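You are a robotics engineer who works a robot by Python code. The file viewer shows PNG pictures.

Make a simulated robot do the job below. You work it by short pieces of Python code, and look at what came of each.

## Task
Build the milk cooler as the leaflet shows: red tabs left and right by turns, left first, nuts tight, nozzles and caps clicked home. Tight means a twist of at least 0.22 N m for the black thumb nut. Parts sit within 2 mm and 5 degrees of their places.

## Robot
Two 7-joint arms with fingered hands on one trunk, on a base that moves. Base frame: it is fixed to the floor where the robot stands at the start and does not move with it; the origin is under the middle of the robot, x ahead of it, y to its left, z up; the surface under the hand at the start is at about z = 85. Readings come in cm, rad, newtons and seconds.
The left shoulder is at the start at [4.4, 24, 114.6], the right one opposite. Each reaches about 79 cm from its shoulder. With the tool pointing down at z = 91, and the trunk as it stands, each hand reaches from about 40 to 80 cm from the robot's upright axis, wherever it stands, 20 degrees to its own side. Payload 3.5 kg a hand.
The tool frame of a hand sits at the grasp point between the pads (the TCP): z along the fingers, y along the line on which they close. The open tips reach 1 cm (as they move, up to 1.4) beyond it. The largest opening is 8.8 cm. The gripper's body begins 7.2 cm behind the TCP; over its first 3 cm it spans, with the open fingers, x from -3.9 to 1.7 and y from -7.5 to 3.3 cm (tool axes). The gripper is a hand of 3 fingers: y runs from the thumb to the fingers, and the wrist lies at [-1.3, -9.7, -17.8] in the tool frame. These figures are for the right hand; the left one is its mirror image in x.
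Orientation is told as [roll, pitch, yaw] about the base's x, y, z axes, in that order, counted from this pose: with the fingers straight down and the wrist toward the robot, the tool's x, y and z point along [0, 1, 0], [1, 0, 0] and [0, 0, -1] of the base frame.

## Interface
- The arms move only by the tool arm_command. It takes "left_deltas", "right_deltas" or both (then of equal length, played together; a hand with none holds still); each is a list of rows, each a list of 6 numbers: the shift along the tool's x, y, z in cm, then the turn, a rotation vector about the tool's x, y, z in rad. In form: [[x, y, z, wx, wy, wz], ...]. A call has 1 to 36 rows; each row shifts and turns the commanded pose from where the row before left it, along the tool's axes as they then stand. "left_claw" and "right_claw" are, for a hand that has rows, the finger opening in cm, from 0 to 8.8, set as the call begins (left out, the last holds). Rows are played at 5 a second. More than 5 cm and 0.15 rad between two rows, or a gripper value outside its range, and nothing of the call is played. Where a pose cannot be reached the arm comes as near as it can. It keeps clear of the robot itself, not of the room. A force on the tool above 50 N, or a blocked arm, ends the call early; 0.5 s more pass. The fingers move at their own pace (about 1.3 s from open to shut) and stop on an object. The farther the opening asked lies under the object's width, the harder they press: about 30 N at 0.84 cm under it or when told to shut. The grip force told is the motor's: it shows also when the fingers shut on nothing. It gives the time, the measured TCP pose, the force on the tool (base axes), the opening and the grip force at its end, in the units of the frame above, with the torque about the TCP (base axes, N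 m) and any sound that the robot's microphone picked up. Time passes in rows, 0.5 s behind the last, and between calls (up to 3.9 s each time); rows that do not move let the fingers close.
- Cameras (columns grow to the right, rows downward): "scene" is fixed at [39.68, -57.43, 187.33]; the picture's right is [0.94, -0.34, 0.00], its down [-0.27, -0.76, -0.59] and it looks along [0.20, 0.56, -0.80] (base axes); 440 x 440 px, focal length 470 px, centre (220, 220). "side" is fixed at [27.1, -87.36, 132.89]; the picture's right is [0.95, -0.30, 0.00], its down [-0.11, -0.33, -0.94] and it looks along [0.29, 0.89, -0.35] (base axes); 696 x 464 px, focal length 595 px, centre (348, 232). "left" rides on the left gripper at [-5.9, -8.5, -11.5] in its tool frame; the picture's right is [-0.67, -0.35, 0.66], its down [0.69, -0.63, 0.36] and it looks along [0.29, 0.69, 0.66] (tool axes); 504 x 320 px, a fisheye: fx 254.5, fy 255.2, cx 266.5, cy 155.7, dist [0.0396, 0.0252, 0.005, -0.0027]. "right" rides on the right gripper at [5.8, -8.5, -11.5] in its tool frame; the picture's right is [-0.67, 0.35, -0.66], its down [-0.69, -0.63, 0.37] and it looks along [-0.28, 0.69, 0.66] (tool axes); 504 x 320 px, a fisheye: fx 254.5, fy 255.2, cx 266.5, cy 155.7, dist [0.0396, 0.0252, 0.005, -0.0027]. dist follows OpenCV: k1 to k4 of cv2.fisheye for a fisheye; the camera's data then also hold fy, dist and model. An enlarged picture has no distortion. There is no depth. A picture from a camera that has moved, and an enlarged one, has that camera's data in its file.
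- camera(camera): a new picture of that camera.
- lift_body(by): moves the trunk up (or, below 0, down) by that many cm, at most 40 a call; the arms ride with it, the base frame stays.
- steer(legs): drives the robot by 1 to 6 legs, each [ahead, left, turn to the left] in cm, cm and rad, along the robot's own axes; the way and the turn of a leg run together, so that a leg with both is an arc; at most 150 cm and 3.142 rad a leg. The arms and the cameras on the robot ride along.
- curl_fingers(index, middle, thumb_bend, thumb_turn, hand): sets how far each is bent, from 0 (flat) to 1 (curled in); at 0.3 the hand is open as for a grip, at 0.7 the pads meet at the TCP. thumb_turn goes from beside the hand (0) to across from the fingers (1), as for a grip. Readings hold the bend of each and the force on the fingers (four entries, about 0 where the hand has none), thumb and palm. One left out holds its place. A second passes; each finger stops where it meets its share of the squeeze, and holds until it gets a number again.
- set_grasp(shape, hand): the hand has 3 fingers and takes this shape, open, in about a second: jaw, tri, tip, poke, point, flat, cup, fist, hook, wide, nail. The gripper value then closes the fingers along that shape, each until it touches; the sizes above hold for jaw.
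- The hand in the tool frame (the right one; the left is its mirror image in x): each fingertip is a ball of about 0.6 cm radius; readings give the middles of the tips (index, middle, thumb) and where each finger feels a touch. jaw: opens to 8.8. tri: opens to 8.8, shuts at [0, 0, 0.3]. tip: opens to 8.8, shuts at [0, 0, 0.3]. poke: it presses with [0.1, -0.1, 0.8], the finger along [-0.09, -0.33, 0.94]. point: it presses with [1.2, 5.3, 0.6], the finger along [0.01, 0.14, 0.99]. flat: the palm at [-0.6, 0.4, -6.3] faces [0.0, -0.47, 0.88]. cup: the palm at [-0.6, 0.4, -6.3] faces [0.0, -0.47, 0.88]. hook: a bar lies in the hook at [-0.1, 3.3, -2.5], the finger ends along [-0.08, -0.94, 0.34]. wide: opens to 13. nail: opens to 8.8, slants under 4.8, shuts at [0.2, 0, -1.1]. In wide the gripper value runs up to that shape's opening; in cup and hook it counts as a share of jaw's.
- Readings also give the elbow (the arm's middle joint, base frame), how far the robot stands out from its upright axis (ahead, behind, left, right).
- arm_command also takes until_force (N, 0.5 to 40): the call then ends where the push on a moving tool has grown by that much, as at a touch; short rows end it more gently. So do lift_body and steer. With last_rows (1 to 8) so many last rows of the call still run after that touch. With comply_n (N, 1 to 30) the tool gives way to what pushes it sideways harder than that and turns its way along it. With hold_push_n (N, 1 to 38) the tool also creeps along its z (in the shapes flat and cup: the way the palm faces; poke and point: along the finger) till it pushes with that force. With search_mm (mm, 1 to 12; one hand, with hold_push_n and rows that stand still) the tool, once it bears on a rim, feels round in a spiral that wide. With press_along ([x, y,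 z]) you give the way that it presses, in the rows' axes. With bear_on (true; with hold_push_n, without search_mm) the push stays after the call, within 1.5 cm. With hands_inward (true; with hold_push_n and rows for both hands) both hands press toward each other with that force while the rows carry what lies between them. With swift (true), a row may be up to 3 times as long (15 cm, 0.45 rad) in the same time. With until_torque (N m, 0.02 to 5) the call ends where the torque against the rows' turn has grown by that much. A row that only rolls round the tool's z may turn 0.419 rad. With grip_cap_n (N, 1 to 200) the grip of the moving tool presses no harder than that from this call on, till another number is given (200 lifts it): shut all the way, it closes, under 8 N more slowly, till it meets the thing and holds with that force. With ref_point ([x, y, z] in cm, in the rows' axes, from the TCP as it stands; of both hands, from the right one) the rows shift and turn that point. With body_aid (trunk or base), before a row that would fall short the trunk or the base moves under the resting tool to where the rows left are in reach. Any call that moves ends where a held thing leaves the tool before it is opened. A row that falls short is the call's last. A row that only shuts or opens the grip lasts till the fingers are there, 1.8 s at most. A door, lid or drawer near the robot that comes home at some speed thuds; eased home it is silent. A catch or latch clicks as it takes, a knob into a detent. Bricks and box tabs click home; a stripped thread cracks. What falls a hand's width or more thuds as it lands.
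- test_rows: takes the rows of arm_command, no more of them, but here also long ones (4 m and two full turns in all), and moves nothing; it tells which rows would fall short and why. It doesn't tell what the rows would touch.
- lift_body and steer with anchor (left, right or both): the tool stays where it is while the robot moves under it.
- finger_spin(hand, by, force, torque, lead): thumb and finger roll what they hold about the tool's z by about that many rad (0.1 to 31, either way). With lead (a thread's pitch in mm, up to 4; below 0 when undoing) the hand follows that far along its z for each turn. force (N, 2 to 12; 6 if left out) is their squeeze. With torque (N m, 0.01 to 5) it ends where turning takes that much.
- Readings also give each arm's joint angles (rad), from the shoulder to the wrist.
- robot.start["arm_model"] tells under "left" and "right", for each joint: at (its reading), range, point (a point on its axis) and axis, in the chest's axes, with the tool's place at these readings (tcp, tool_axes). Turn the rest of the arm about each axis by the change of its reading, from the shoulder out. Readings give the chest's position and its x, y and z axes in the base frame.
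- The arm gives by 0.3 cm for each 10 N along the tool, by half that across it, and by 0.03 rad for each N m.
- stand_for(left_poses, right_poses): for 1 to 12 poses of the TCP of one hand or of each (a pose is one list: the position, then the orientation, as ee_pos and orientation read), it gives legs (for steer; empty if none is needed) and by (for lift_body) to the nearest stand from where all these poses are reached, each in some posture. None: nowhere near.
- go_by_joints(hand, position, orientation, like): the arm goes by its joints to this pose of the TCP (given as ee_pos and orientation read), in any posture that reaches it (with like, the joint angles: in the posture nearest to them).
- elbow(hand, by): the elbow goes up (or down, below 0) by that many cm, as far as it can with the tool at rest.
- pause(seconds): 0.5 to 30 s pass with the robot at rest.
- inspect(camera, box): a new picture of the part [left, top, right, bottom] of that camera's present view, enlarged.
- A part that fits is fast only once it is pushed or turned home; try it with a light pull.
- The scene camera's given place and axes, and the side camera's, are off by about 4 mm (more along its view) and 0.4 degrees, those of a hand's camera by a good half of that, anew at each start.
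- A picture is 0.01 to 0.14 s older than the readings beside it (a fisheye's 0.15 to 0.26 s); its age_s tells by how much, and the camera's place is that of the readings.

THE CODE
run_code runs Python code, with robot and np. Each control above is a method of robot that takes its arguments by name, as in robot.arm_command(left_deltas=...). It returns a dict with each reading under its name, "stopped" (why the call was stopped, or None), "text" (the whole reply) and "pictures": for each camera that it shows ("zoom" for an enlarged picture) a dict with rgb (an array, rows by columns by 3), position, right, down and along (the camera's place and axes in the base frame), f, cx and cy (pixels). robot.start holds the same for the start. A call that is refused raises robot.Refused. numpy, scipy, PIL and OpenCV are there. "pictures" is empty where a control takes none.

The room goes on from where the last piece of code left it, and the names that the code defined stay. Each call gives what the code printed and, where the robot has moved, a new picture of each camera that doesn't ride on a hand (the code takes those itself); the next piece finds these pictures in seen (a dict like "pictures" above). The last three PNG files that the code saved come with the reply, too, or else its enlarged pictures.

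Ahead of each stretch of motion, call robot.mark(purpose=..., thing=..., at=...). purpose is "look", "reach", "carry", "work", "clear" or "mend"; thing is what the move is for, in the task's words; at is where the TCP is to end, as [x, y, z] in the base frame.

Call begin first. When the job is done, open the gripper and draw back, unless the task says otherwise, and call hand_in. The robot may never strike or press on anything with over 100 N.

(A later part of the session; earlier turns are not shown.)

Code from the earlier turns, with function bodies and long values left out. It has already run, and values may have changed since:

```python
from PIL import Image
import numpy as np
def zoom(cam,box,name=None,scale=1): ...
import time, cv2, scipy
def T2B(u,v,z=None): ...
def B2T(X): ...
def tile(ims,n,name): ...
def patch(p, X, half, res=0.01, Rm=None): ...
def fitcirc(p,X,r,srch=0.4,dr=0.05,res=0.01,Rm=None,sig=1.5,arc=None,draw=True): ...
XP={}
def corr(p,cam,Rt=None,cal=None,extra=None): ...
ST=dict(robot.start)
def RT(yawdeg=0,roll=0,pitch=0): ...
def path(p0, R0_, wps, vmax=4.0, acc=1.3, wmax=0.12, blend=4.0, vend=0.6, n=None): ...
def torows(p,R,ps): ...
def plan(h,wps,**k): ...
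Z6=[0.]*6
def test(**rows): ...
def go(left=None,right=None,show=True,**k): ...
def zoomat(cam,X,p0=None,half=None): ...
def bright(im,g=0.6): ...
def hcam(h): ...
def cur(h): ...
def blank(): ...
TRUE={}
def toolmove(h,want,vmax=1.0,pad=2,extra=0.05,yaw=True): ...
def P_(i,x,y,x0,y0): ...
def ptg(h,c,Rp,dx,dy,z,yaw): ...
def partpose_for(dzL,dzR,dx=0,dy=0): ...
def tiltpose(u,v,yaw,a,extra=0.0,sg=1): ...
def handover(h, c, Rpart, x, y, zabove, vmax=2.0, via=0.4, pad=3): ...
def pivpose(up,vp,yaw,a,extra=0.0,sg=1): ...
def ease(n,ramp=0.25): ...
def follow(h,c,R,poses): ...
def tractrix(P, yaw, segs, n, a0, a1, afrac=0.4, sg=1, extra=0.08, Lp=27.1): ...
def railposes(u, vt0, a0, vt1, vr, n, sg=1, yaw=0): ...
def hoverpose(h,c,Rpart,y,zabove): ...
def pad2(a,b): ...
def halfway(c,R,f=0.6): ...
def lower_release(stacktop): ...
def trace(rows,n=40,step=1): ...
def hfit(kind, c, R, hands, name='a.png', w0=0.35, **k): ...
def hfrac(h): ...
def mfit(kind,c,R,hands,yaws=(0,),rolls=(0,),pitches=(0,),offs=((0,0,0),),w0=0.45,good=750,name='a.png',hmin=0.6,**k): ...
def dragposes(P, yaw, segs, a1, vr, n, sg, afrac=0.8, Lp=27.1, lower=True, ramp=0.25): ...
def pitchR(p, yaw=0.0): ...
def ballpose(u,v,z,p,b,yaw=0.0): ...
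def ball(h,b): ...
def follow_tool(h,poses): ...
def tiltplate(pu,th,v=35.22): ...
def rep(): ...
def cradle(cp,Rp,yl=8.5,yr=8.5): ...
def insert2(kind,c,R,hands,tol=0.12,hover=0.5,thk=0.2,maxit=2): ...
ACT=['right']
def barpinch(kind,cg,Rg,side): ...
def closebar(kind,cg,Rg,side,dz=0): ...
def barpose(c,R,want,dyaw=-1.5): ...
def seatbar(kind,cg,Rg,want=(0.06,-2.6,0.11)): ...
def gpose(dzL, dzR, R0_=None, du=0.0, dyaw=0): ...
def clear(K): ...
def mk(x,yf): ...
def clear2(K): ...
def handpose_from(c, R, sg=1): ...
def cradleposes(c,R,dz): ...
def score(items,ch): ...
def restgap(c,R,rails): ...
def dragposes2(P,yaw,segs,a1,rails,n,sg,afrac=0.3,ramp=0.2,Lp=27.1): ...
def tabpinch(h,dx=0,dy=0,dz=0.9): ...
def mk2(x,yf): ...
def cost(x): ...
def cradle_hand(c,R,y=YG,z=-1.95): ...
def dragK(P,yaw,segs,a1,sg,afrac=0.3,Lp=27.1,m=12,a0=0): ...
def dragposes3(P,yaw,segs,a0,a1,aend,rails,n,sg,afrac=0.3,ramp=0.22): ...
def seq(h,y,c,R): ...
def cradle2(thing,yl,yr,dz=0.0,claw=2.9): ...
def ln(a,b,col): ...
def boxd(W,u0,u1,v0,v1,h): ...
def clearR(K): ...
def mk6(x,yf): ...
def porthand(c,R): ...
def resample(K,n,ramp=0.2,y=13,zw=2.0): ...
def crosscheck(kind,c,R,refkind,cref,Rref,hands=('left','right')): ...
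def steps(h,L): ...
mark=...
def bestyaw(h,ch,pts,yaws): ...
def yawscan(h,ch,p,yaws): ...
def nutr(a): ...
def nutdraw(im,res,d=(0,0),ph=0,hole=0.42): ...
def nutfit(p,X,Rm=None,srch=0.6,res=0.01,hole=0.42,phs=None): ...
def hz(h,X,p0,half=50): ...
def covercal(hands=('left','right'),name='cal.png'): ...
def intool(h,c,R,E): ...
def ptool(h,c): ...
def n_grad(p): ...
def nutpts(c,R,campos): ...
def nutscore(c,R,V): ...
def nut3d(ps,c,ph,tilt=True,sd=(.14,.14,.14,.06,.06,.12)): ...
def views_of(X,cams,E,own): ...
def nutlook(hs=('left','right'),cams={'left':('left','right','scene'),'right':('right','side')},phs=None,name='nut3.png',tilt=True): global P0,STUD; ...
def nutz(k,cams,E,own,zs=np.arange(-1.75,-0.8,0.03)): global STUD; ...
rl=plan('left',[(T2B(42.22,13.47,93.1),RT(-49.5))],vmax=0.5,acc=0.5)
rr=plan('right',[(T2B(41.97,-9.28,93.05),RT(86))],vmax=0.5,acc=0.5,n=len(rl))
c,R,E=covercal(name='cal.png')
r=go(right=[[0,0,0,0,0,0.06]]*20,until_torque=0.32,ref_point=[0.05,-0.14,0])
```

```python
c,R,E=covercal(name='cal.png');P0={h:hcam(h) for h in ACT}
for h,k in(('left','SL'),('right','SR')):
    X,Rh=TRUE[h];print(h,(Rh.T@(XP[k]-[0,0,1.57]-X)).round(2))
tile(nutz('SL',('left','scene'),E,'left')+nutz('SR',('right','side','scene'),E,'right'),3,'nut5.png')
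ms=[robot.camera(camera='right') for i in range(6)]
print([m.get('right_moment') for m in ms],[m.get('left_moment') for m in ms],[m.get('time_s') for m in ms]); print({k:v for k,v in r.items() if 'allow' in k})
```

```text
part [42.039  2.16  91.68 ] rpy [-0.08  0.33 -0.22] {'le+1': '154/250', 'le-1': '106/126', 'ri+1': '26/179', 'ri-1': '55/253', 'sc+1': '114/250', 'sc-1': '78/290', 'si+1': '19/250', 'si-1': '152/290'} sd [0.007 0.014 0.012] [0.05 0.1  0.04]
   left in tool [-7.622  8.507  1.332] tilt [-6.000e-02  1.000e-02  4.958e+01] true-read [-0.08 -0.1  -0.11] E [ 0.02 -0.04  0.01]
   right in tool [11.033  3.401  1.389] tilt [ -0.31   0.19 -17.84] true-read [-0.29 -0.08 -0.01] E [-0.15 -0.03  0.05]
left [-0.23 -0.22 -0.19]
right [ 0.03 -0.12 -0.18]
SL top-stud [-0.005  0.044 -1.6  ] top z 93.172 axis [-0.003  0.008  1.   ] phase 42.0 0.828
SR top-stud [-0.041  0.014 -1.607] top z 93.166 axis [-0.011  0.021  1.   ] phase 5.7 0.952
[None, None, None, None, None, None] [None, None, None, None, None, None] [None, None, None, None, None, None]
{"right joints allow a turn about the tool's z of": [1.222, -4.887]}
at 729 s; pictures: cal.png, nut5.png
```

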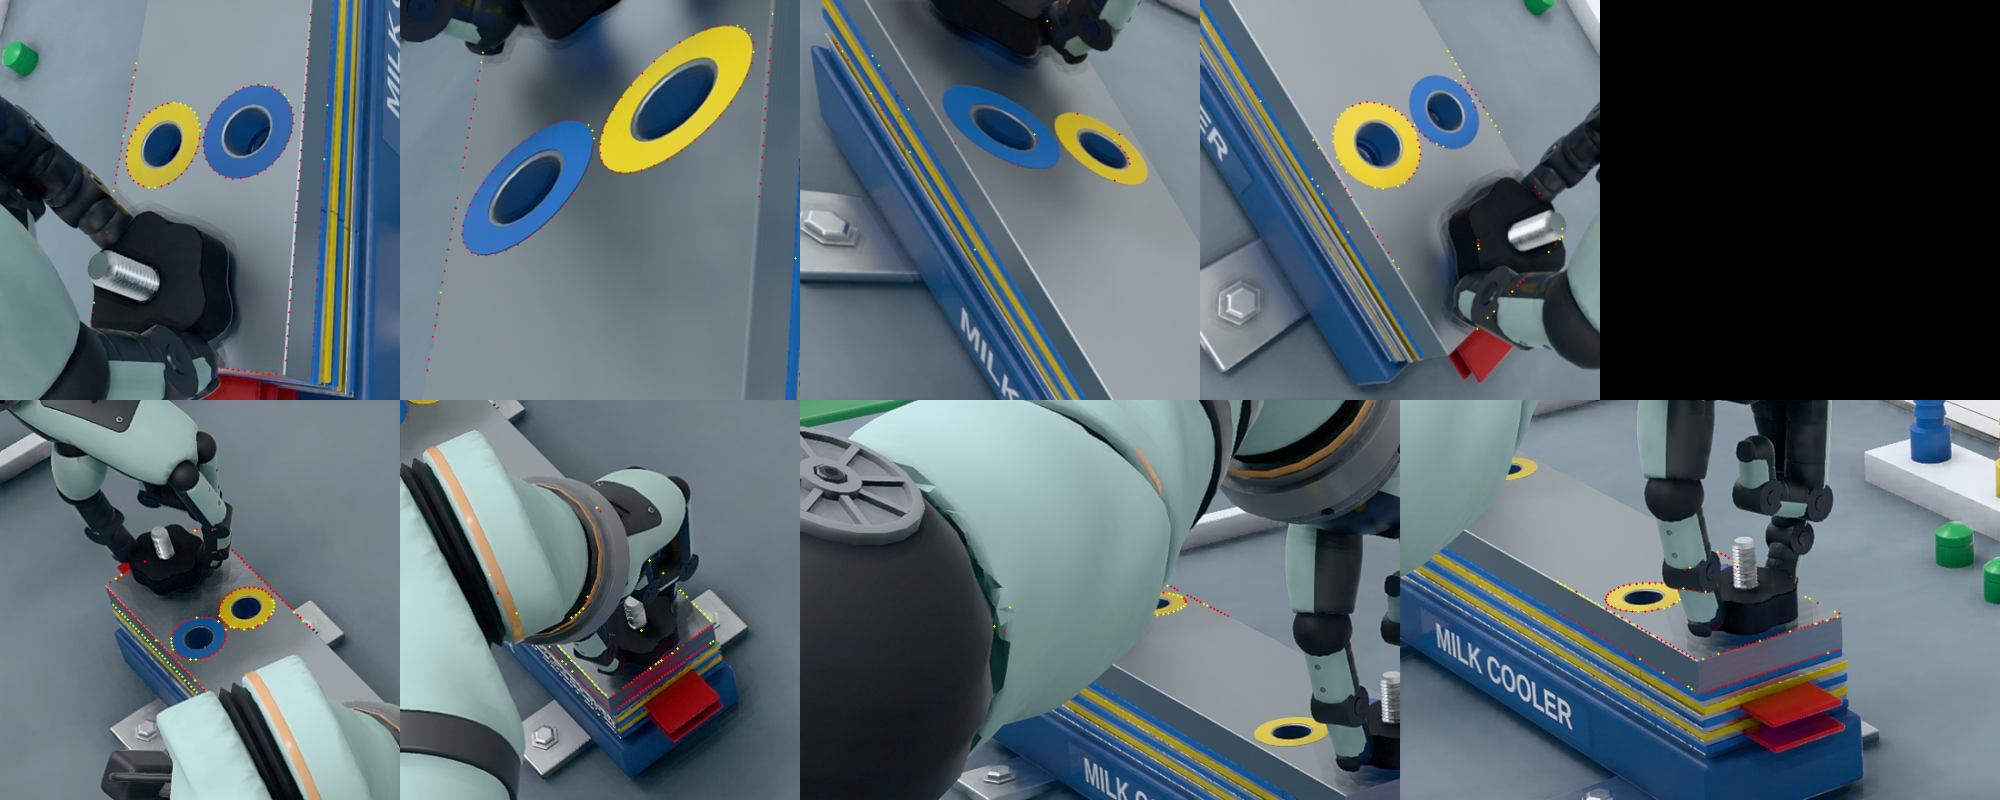

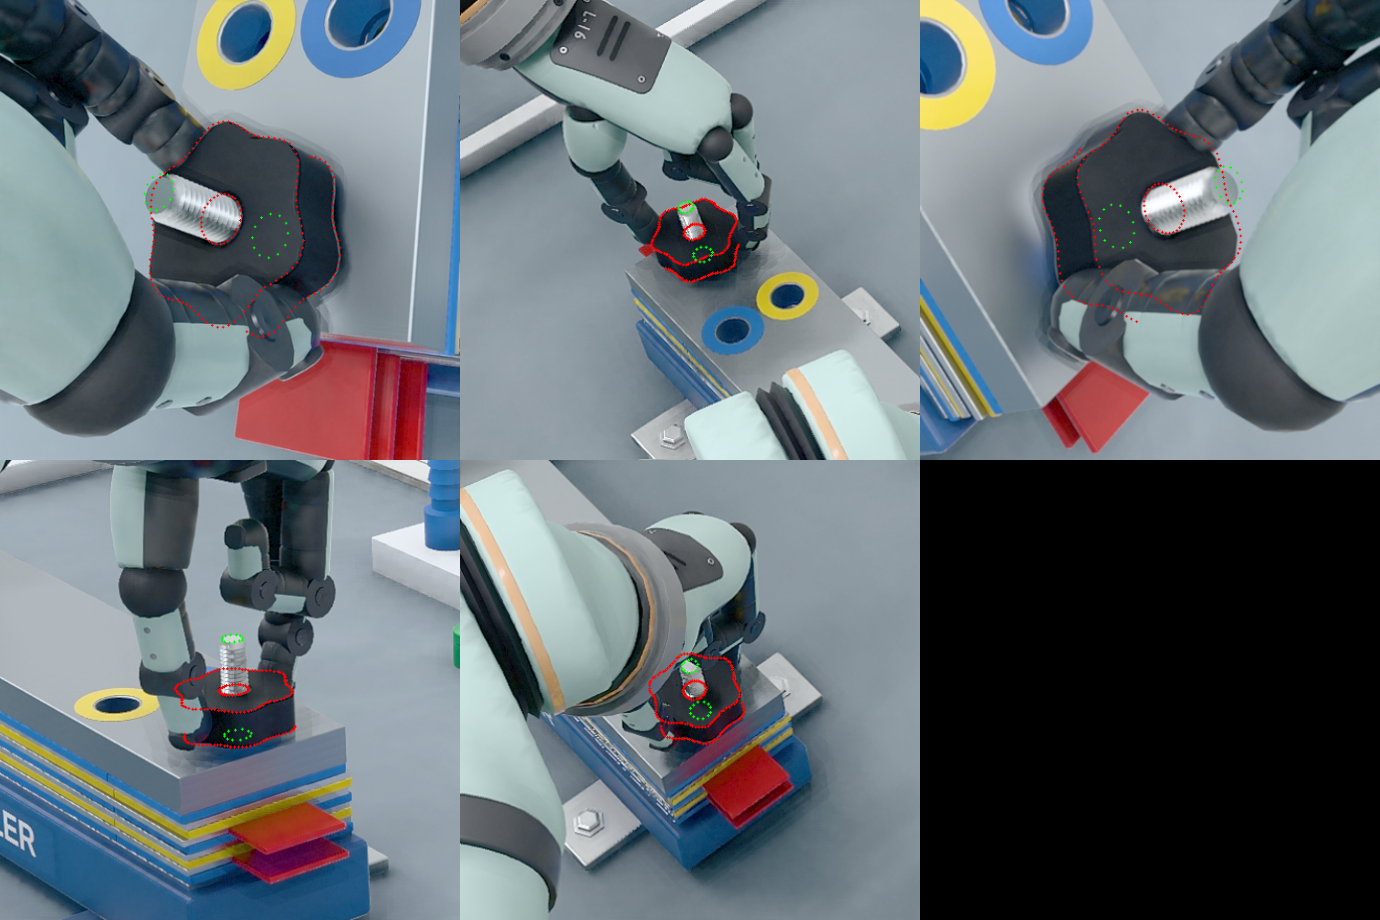

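```python
r=go(right=[[0,0,0,0,0,0.05]]*9,until_torque=0.09,ref_point=[0.05,-0.14,0])
c,R,E=covercal(name='cal.png');P0={h:hcam(h) for h in ACT}
tile(nutz('SR',('right','side','scene'),E,'right'),3,'nut4.png')
```

```text
t 731.9 stopped stopped in row 8 (right hand): the torque grew by the amount asked; the commanded pose is now the measured one {'left_touch': [[0.02, 1.56, 0.3], None, [-0.02, -1.88, 0.36]], 'right_touch': [[0.05, 1.48, 0.33], None, [-0.03, -1.92, 0.2]]}
  left [42.42 13.65 93.12] rp [-0.002, 0.003] yaw -49.80 F [1.2 4.4 0.1] meanF None M [ 0.02  0.   -0.01] gap 2.34 gf 23.9 ff [21.3, 0.1, 0.0, 0.1, 23.2, 0.1] tips [[0.06, 1.72, 0.38], [0.69, -0.23, -4.78], [0.04, -2.21, 0.29]] q [ 0.89  0.72 -1.09  2.16  1.03 -1.49  1.28]
  right [42.43 -9.33 93.01] rp [0.011, -0.007] yaw -2.53 F [-2.6 -2.9  0.3] meanF None M [ 0.02 -0.03  0.36] gap 2.29 gf 24.5 ff [22.2, 0.0, 0.0, 0.0, 25.2, 0.0] tips [[0.1, 1.69, 0.36], [-0.7, -0.22, -4.84], [0.03, -2.22, 0.2]] q [ 0.55  0.96 -0.72  2.21  1.   -1.59  1.44]
part [42.029  2.157 91.69 ] rpy [-0.02  0.28 -0.24] {'le+1': '160/250', 'le-1': '104/128', 'ri+1': '96/107', 'ri-1': '149/253', 'sc+1': '85/250', 'sc-1': '78/290', 'si+1': '41/250', 'si-1': '144/290'} sd [0.007 0.014 0.011] [0.05 0.1  0.04]
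   left in tool [-7.607  8.506  1.352] tilt [ 1.00e-02 -3.00e-02  4.95e+01] true-read [-0.08 -0.08 -0.08] E [ 0.02 -0.02  0.04]
   right in tool [11.438 -0.709  1.464] tilt [-0.62  0.71  2.31] true-read [-0.21  0.02  0.03] E [ 0.02  0.13 -0.02]
SR top-stud [ 0.018  0.033 -1.606] top z 93.167 axis [0.005 0.006 1.   ] phase 50.6 1.2
at 732 s; pictures: scene, side, cal.png, nut4.png
```

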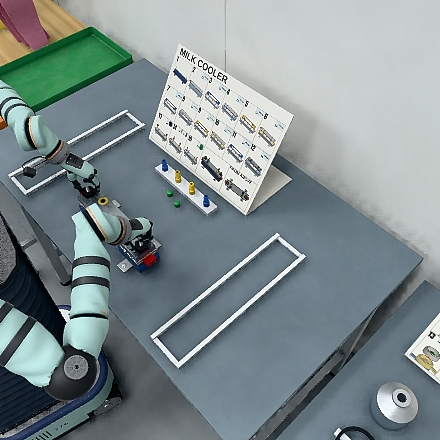

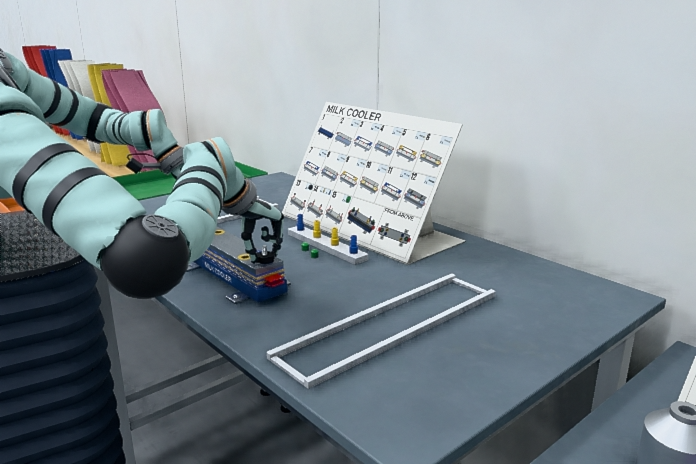

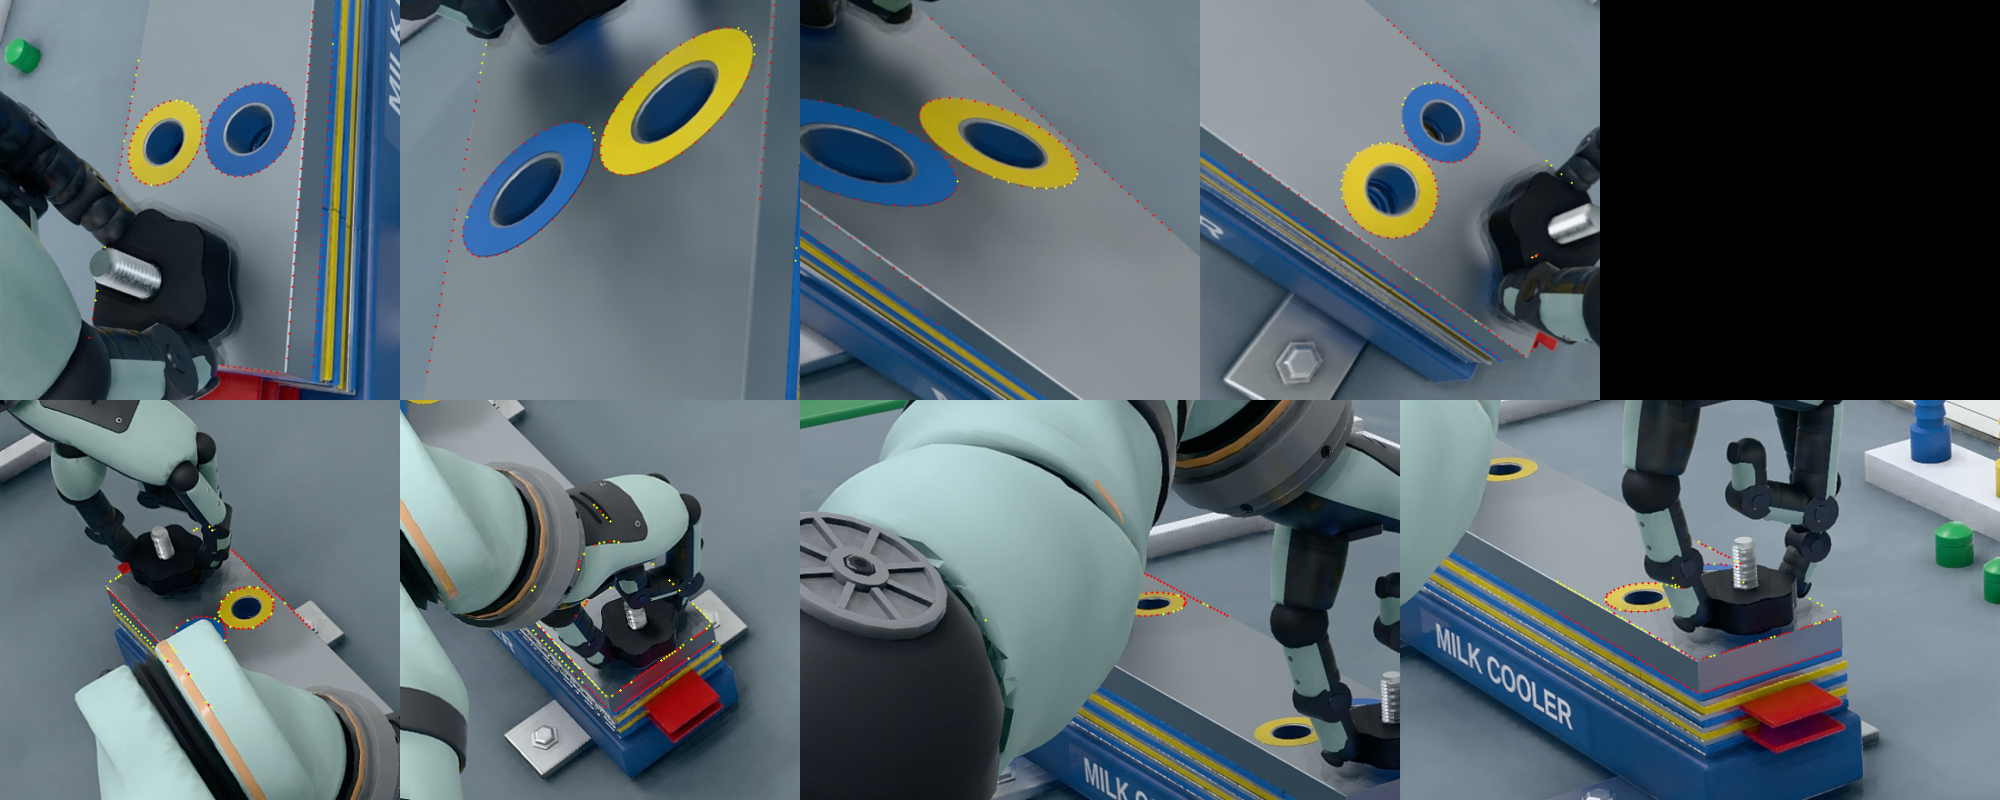

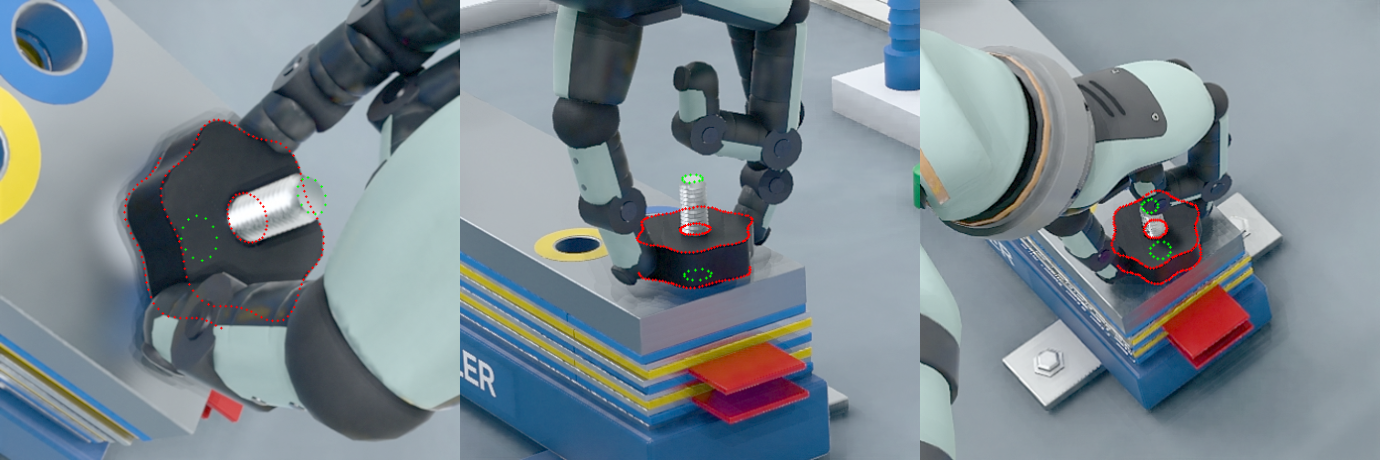

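```python
mark('work','left black thumb nut',cur('left')[0])
r=go(left=[[0,0,0,0,0,0.05]]*22,until_torque=0.34,ref_point=[-0.05,-0.24,0])
c,R,E=covercal(name='cal.png');P0={h:hcam(h) for h in ACT}
tile(nutz('SL',('left','scene'),E,'left'),3,'nut5.png')
```

```text
t 736.0 stopped stopped in row 11 (left hand): the torque grew by the amount asked; the commanded pose is now the measured one {'left_touch': [[-0.12, 1.63, 0.32], None, [-0.4, -1.88, 0.23]], 'right_touch': [[0.14, 1.47, 0.34], None, [0.28, -2.0, 0.2]]}
  left [42.24 13.51 93.12] rp [0.001, 0.004] yaw -77.70 F [-0.9  1.8 -0.7] meanF None M [-0.02 -0.02  0.34] gap 2.37 gf 23.8 ff [23.8, 0.0, 0.0, 0.0, 24.8, 0.0] tips [[-0.06, 1.83, 0.31], [0.71, -0.21, -5.02], [-0.4, -2.09, 0.13]] q [ 0.96  0.81 -1.12  2.05  1.32 -1.14  0.54]
  right [42.36 -9.38 93.02] rp [0.011, -0.006] yaw -1.78 F [-1.7 -2.2 -0.1] meanF None M [ 0.01 -0.01  0.43] gap 2.31 gf 23.6 ff [22.9, 0.0, 0.1, 0.1, 24.7, 0.0] tips [[0.1, 1.79, 0.32], [-0.7, -0.22, -4.84], [0.23, -2.2, 0.2]] q [ 0.55  0.97 -0.72  2.2   1.01 -1.58  1.42]
part [42.048  2.169 91.671] rpy [-0.06  0.18 -0.2 ] {'le+1': '165/287', 'le-1': '140/230', 'ri+1': '93/109', 'ri-1': '153/253', 'sc+1': '88/250', 'sc-1': '82/290', 'si+1': '30/250', 'si-1': '141/290'} sd [0.007 0.014 0.011] [0.05 0.09 0.03]
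   left in tool [-2.646 11.005  1.345] tilt [-0.12 -0.08 77.58] true-read [ 0.07 -0.02 -0.09] E [ 0.01 -0.21  0.02]
   right in tool [11.587 -0.537  1.492] tilt [-0.63  0.54  1.45] true-read [-0.12 -0.06  0.03] E [-0.15  0.05  0.07]
SL top-stud [ 0.006  0.032 -1.611] top z 93.160 axis [-0.    -0.005  1.   ] phase 34.4 0.693
at 736 s; pictures: scene, side, cal.png, nut5.png
```

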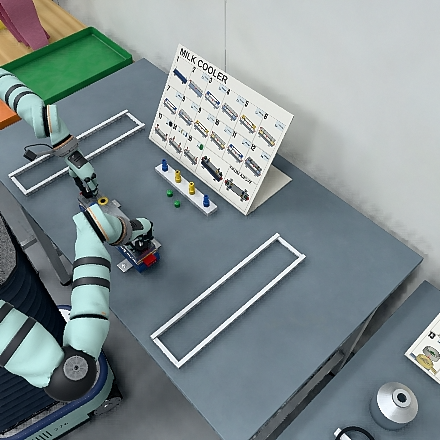

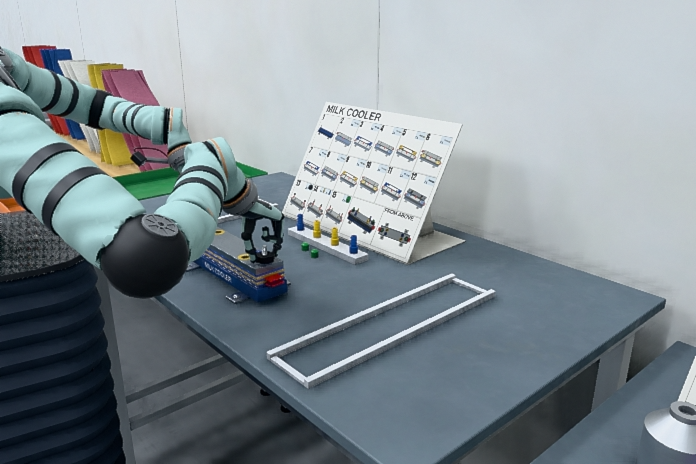

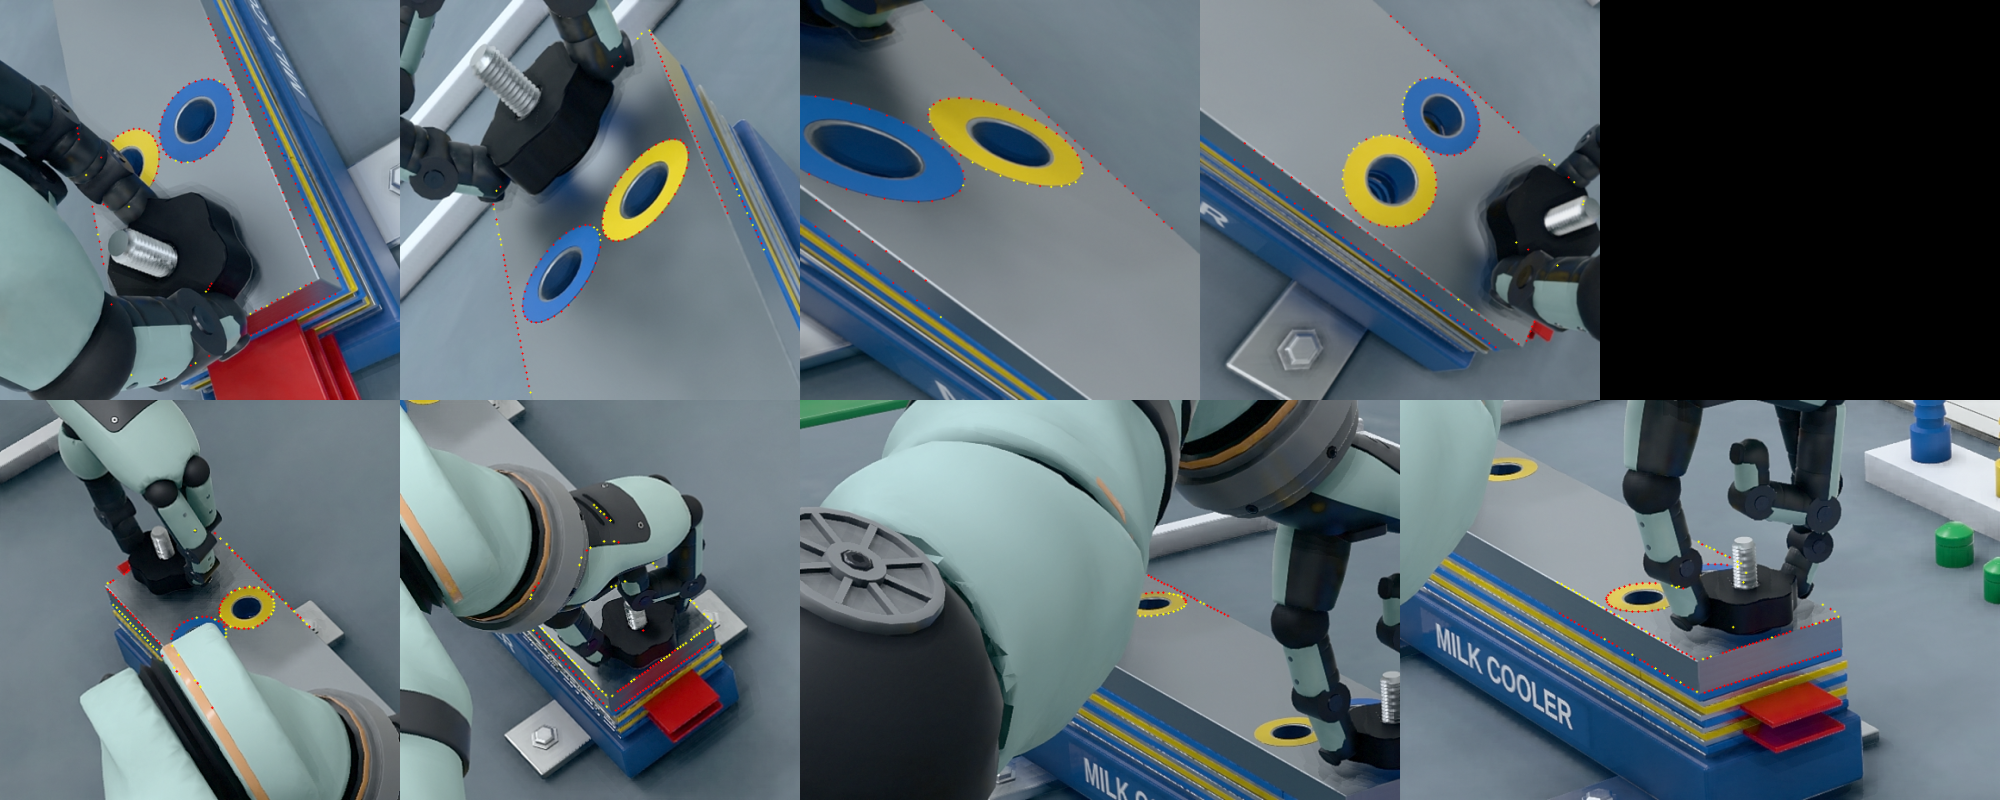

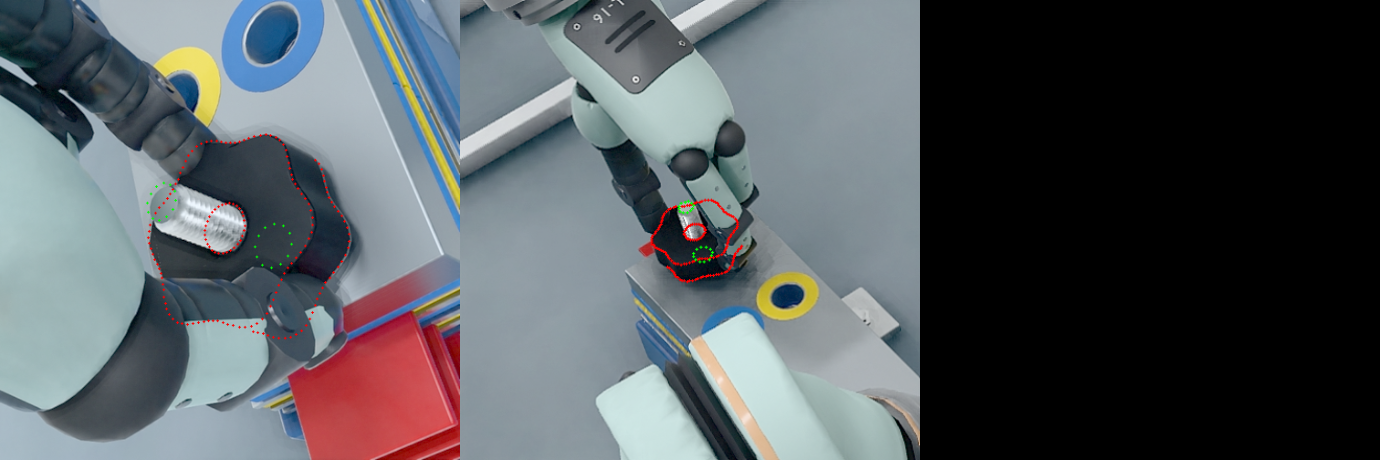

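```python
print({k:B2T(v).round(2) for k,v in XP.items()})
Xl,Rl0=cur('left');Xr,Rr0=cur('right')
Rl=RT(-35);Rr=RT(15)
Pl=XP['Z2']+[0,0,2.4];Pr=XP['Z4']+[0,0,2.4]
wl=[(Xl+[0,0,5],None,2),(Pl+T2B(-6,1,4.2),RT(-42),4),(Pl,Rl)]
wr=[(Xr+[0,0,5],None,2),(Pr+T2B(-6,-0.5,4.2),RT(12),4),(Pr,Rr)]
rl=plan('left',wl,vmax=3.2,acc=0.9);rr=plan('right',wr,vmax=3.2,acc=0.9,n=len(rl));rl=plan('left',wl,vmax=3.2,acc=0.9,n=len(rr))
print(len(rl),len(rr));test(left=rl,right=rr);trace({'left':rl,'right':rr},step=2)
a=zoom('side',[300,180,430,267])['rgb'];b=zoom('scene',[165,130,265,215])['rgb']
tile([a,b],2,'leaf.png')
```

```text
{'Y1L': array([ 33.08, -21.84,  86.53]), 'Y1R': array([ 33.04, -44.83,  86.53]), 'B1L': array([ 41.14, -20.06,  86.53]), 'B1R': array([ 41.09, -43.06,  86.53]), 'B2L': array([ 50.11, -20.23,  86.53]), 'B2R': array([ 49.88, -43.23,  86.53]), 'B3L': array([ 58.88, -20.2 ,  86.52]), 'B3R': array([ 58.83, -43.19,  86.52]), 'Y2L': array([ 66.19, -19.92,  86.53]), 'Y2R': array([ 66.14, -42.92,  86.53]), 'CF': array([ 67.63, -49.8 ,  86.25]), 'CN': array([ 44.63, -49.81,  86.26]), 'P5T': array([ 88.74, -25.92,  85.25]), 'P5E': array([ 81.54, -47.76,  85.25]), 'P4E': array([81.48, 55.41, 85.25]), 'P3E': array([65.38, 54.81, 85.25]), 'P3T': array([42.38, 54.93, 85.25]), 'P2T': array([55.53, 46.04, 86.46]), 'P2E': array([53.37, 23.14, 86.46]), 'P1T': array([33.73, 47.27, 86.46]), 'P1E': array([33.94, 24.27, 86.46]), 'N1': array([41.62, 26.4 , 86.58]), 'N2': array([72.61, 56.35, 86.58]), 'SR': array([42.02, -9.4 , 94.77]), 'SL': array([42.06, 13.59, 94.77]), 'Z1': array([65.05, 11.05, 90.17]), 'Z2': array([65.03,  5.06, 90.17]), 'Z3': array([65.02, -0.94, 90.17]), 'Z4': array([65.02, -6.92, 90.16]), 'C1': array([60.54,  3.42, 86.41]), 'C2': array([59.73, -0.95, 86.44])}
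13 13
test: every row is in reach
left [[42.2, 13.5, 93.9], [42.8, 13.3, 97.8], [48.5, 10.7, 97.6], [54.3, 8.1, 97.1], [60.0, 6.0, 95.9], [63.5, 5.3, 93.6], [65.0, 5.1, 92.6]]
right [[42.4, -9.4, 93.7], [42.8, -9.3, 97.4], [48.6, -8.6, 97.5], [54.7, -7.9, 97.1], [60.3, -7.3, 95.7], [63.6, -7.0, 93.5], [65.0, -6.9, 92.6]]
at 736 s; pictures: scene, side, leaf.png
```

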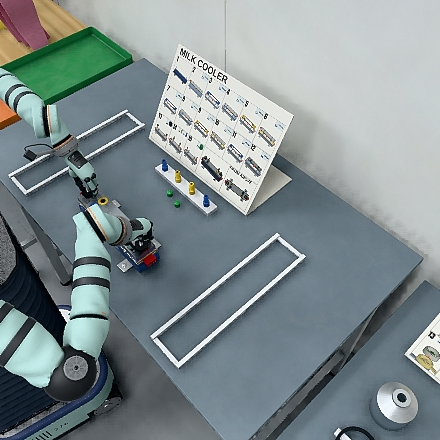

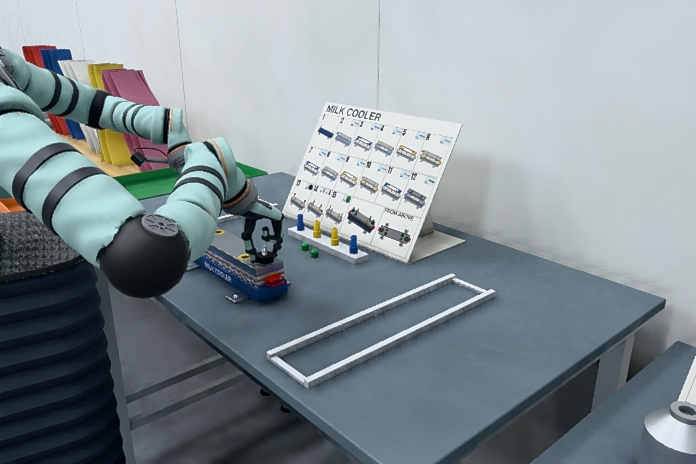

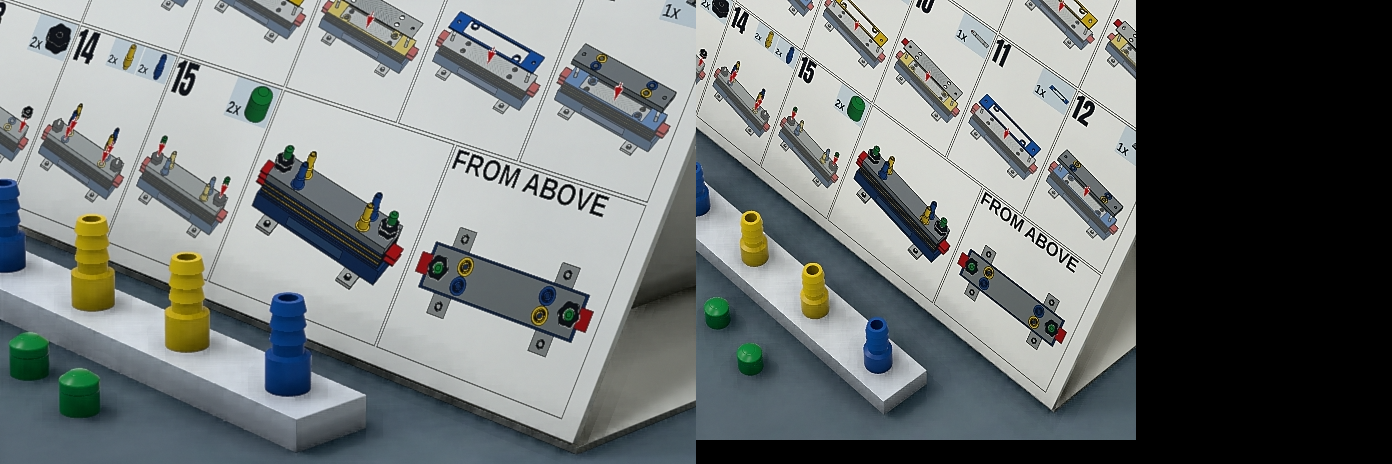

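```python
mark('clear','black thumb nuts',Xl+[0,0,4.5])
go(left=[Z6]*3+rl[:3],right=[Z6]*3+rr[:3],left_claw=4.6,right_claw=4.6,grip_cap_n=200,show=False) if False else None
mark('reach','yellow and blue nozzles for the back ports',Pl-[0,0,3.4])
r=go(left=[Z6]*3+rl+[Z6]*2,right=[Z6]*3+rr+[Z6]*2,left_claw=4.5,right_claw=4.5)
P0={h:hcam(h) for h in ACT}
ims=[zoomat('left',XP['Z2'],P0['left'],half=60)['rgb'],zoomat('right',XP['Z4'],P0['right'],half=60)['rgb'],zoomat('side',(XP['Z2']+XP['Z4'])/2)['rgb']]
tile([bright(i,0.7) for i in ims],3,'noz1.png')
```

```text
t 740.5 stopped None {}
  left [65.07  4.76 92.47] rp [-0.002, 0.001] yaw -35.76 F [-0.2 -0.6  0. ] meanF [ 0.62  0.44 -0.83] M [-0.06 -0.02  0.  ] gap 4.52 gf 0.0 ff [0.1, 0.0, 0.0, 0.0, 0.0, 0.1] tips [[0.01, 2.8, 0.41], [0.64, -0.3, -3.93], [0.02, -2.92, 0.31]] q [ 1.25  0.31 -1.09  0.98  1.16 -1.08  0.83]
  right [64.93 -7.14 92.57] rp [-0.007, 0.001] yaw 14.14 F [-0.   0.2 -0.1] meanF [ 0.18  0.15 -0.1 ] M [0.01 0.01 0.  ] gap 4.48 gf 0.1 ff [0.0, 0.1, 0.0, 0.0, 0.1, 0.1] tips [[-0.02, 2.73, 0.43], [-0.72, -0.41, -3.95], [0.05, -3.05, 0.23]] q [ 1.05  0.51 -0.76  1.08  1.2  -1.16  0.49]
at 741 s; pictures: scene, side
```

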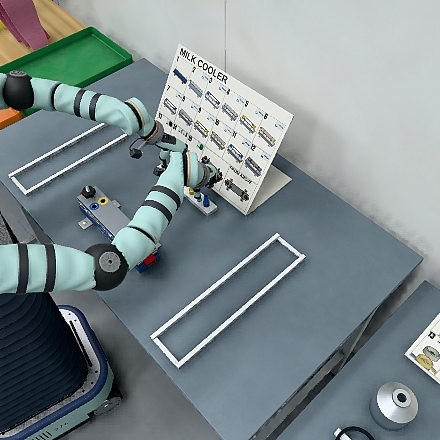

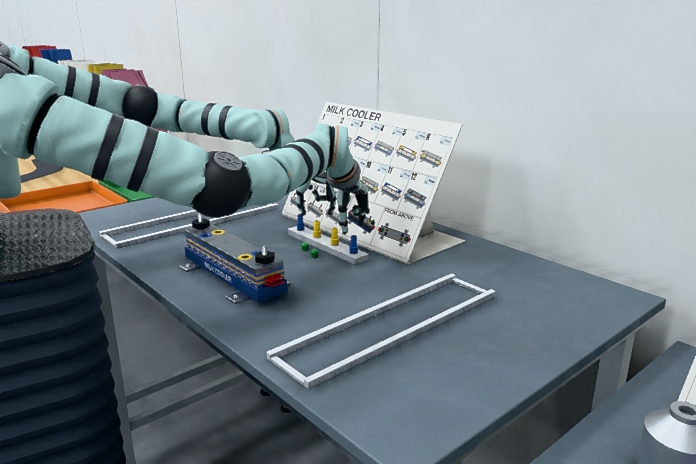

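View /workdir/runs/start0/noz1.png

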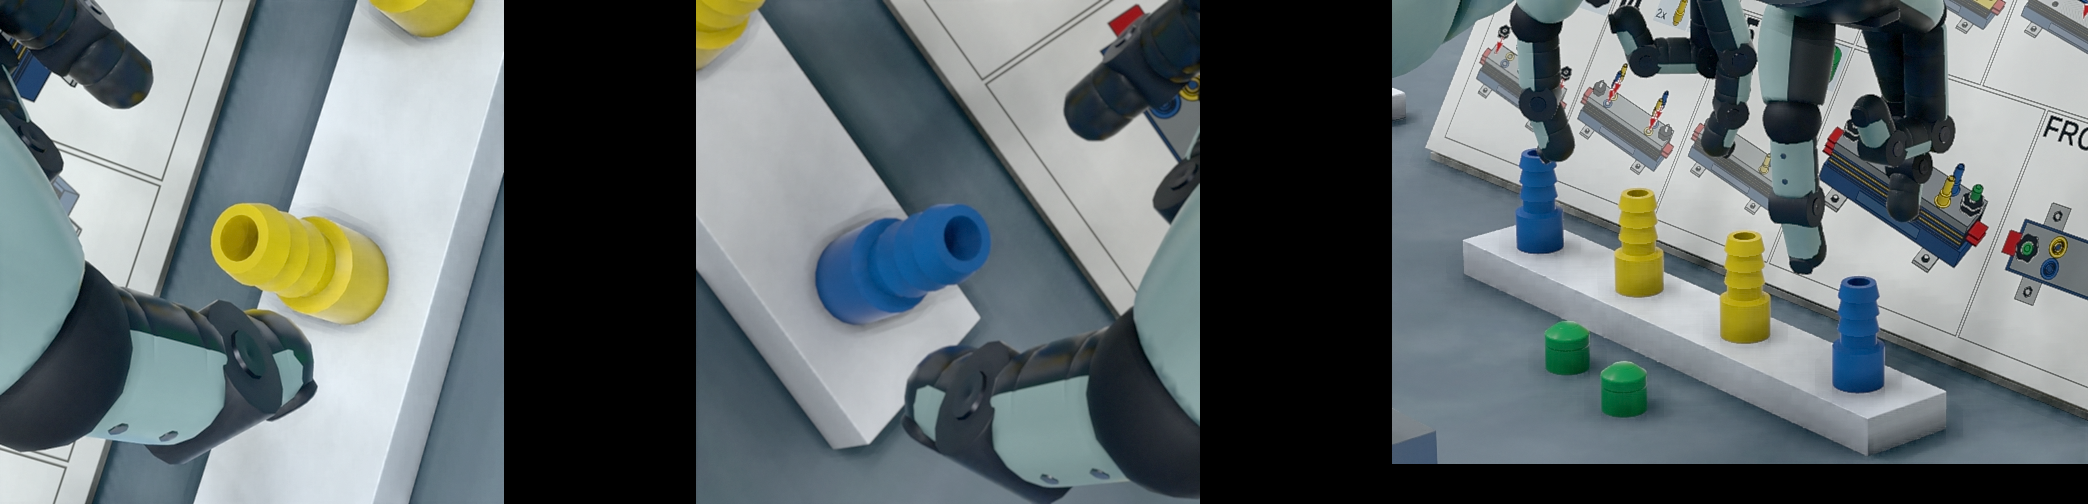

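```python
def topfit(h,X,r=0.55,half=45):
    p0=hcam(h);p=hz(h,X,p0,half);Xc,rr_,im,s=fitcirc(p,X,r,srch=0.4,dr=0.06);return Xc,rr_,bright(im,0.7)
out=[]
for h,k in(('left','Z2'),('right','Z4')):
    for r_ in(0.36,0.57):
        Xc,rr_,im=topfit(h,XP[k],r_);print(h,k,B2T(Xc-XP[k]).round(2),round(rr_,2),ptool(h,Xc).round(2));out.append(im)
p=corr(zoomat('side',XP['Z3']),'side');d=p['along'].copy();d[2]=0;d/=np.linalg.norm(d)
Rm=np.stack([[0,0,1.],np.cross([0,0,1.],d),-d],1)
im,_=patch(p,XP['Z3']-[0,0,2],2.6,0.008,Rm);im=im.copy()
for zz in np.arange(-2.5,2.6,0.5): cv2.line(im,(0,int(325-zz/0.008)),(30,int(325-zz/0.008)),(255,0,0),1);cv2.line(im,(int(325-zz/0.008),0),(int(325-zz/0.008),20),(255,0,0),1)
tile(out,2,'noz2.png');Image.fromarray(im).save('noz3.png')
```

```text
left Z2 [0.   0.08 0.  ] 0.4 [ 0.3  -0.26  2.3 ]
left Z2 [0.01 0.08 0.  ] 0.6 [ 0.3  -0.25  2.3 ]
right Z4 [-0.01 -0.05  0.  ] 0.39 [0.16 0.12 2.41]
right Z4 [-0.02 -0.05  0.  ] 0.59 [0.16 0.12 2.41]
at 741 s; pictures: noz2.png, noz3.png
```

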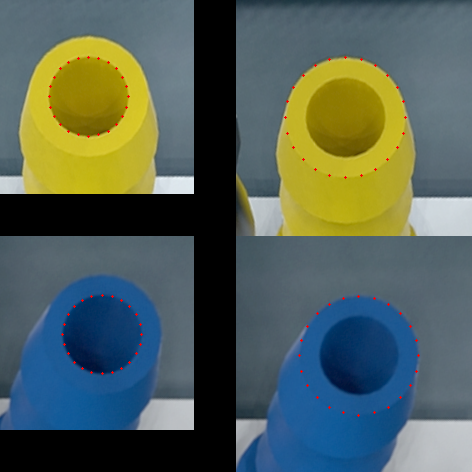

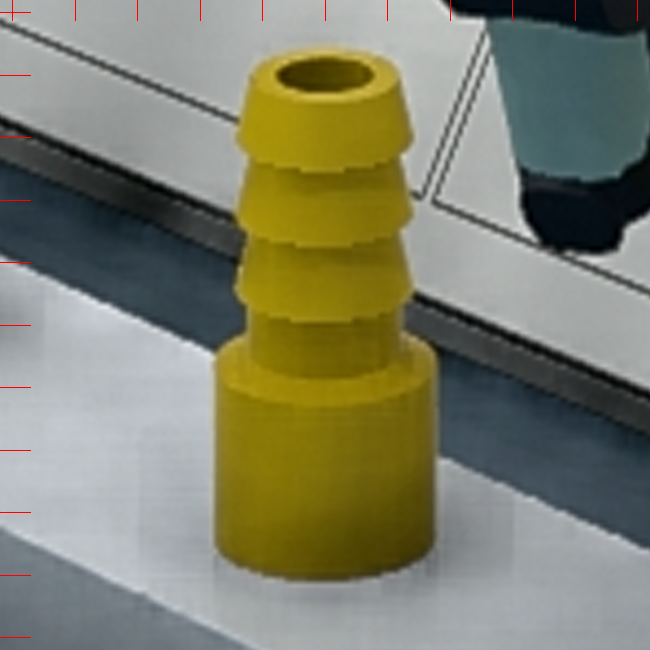

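```python
def tmove(h,d,vmax=1.2,first=0.4,**k):
    X,Rh=cur(h);d=np.array(d,float);return torows(X,Rh,path(X,Rh,[(X+Rh@(d*[1,1,first]),None,0.6),(X+Rh@d,None)],vmax=vmax,acc=0.6,**k))
rl=tmove('left',(0.33,-0.12,3.4));rr=tmove('right',(0.18,0.24,3.5),n=len(rl))
r=go(left=rl+[Z6]*2,right=rr+[Z6]*2,left_claw=2.6,right_claw=2.6,until_force=6)
out=[]
for h,k in(('left','Z2'),('right','Z4')):
    Xc,rr_,im=topfit(h,XP[k],0.4);print(h,k,B2T(Xc-XP[k]).round(2),round(rr_,2),ptool(h,Xc).round(2));out.append(im)
    out.append(bright(zoomat(h,XP[k]-[0,0,1],hcam(h),half=60)['rgb'],0.7))
out.append(bright(zoomat('side',(XP['Z2']+XP['Z4'])/2)['rgb'],0.7))
tile(out,5,'noz1.png')
```

```text
t 742.6 stopped None {}
  left [65.29  5.12 89.13] rp [-0.002, 0.001] yaw -35.76 F [-0.6 -0.5  0.1] meanF [-0.25  0.09  0.1 ] M [-0.03  0.01 -0.01] gap 2.54 gf 0.0 ff [0.0, 0.1, 0.0, 0.1, 0.0, 0.0] tips [[0.02, 1.87, 0.3], [0.71, -0.26, -3.88], [0.04, -2.0, 0.34]] q [ 1.22  0.27 -1.1   0.9   1.11 -0.99  0.77]
  right [65.15 -6.9  89.01] rp [-0.003, 0.002] yaw 14.14 F [0.8 0.6 0.2] meanF [0.11 0.02 0.41] M [ 0.03 -0.01 -0.03] gap 2.54 gf 0.1 ff [0.0, 0.0, 0.1, 0.0, 0.0, 0.0] tips [[-0.01, 1.76, 0.35], [-0.71, -0.25, -4.02], [-0.04, -1.89, 0.13]] q [ 1.03  0.46 -0.77  0.98  1.15 -1.06  0.42]
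left Z2 [-0.05  0.05  0.  ] 0.39 [-0.19 -0.24 -1.04]
right Z4 [ 0.13 -0.22  0.  ] 0.4 [-0.24 -0.06 -1.15]
at 743 s; pictures: scene, side
```

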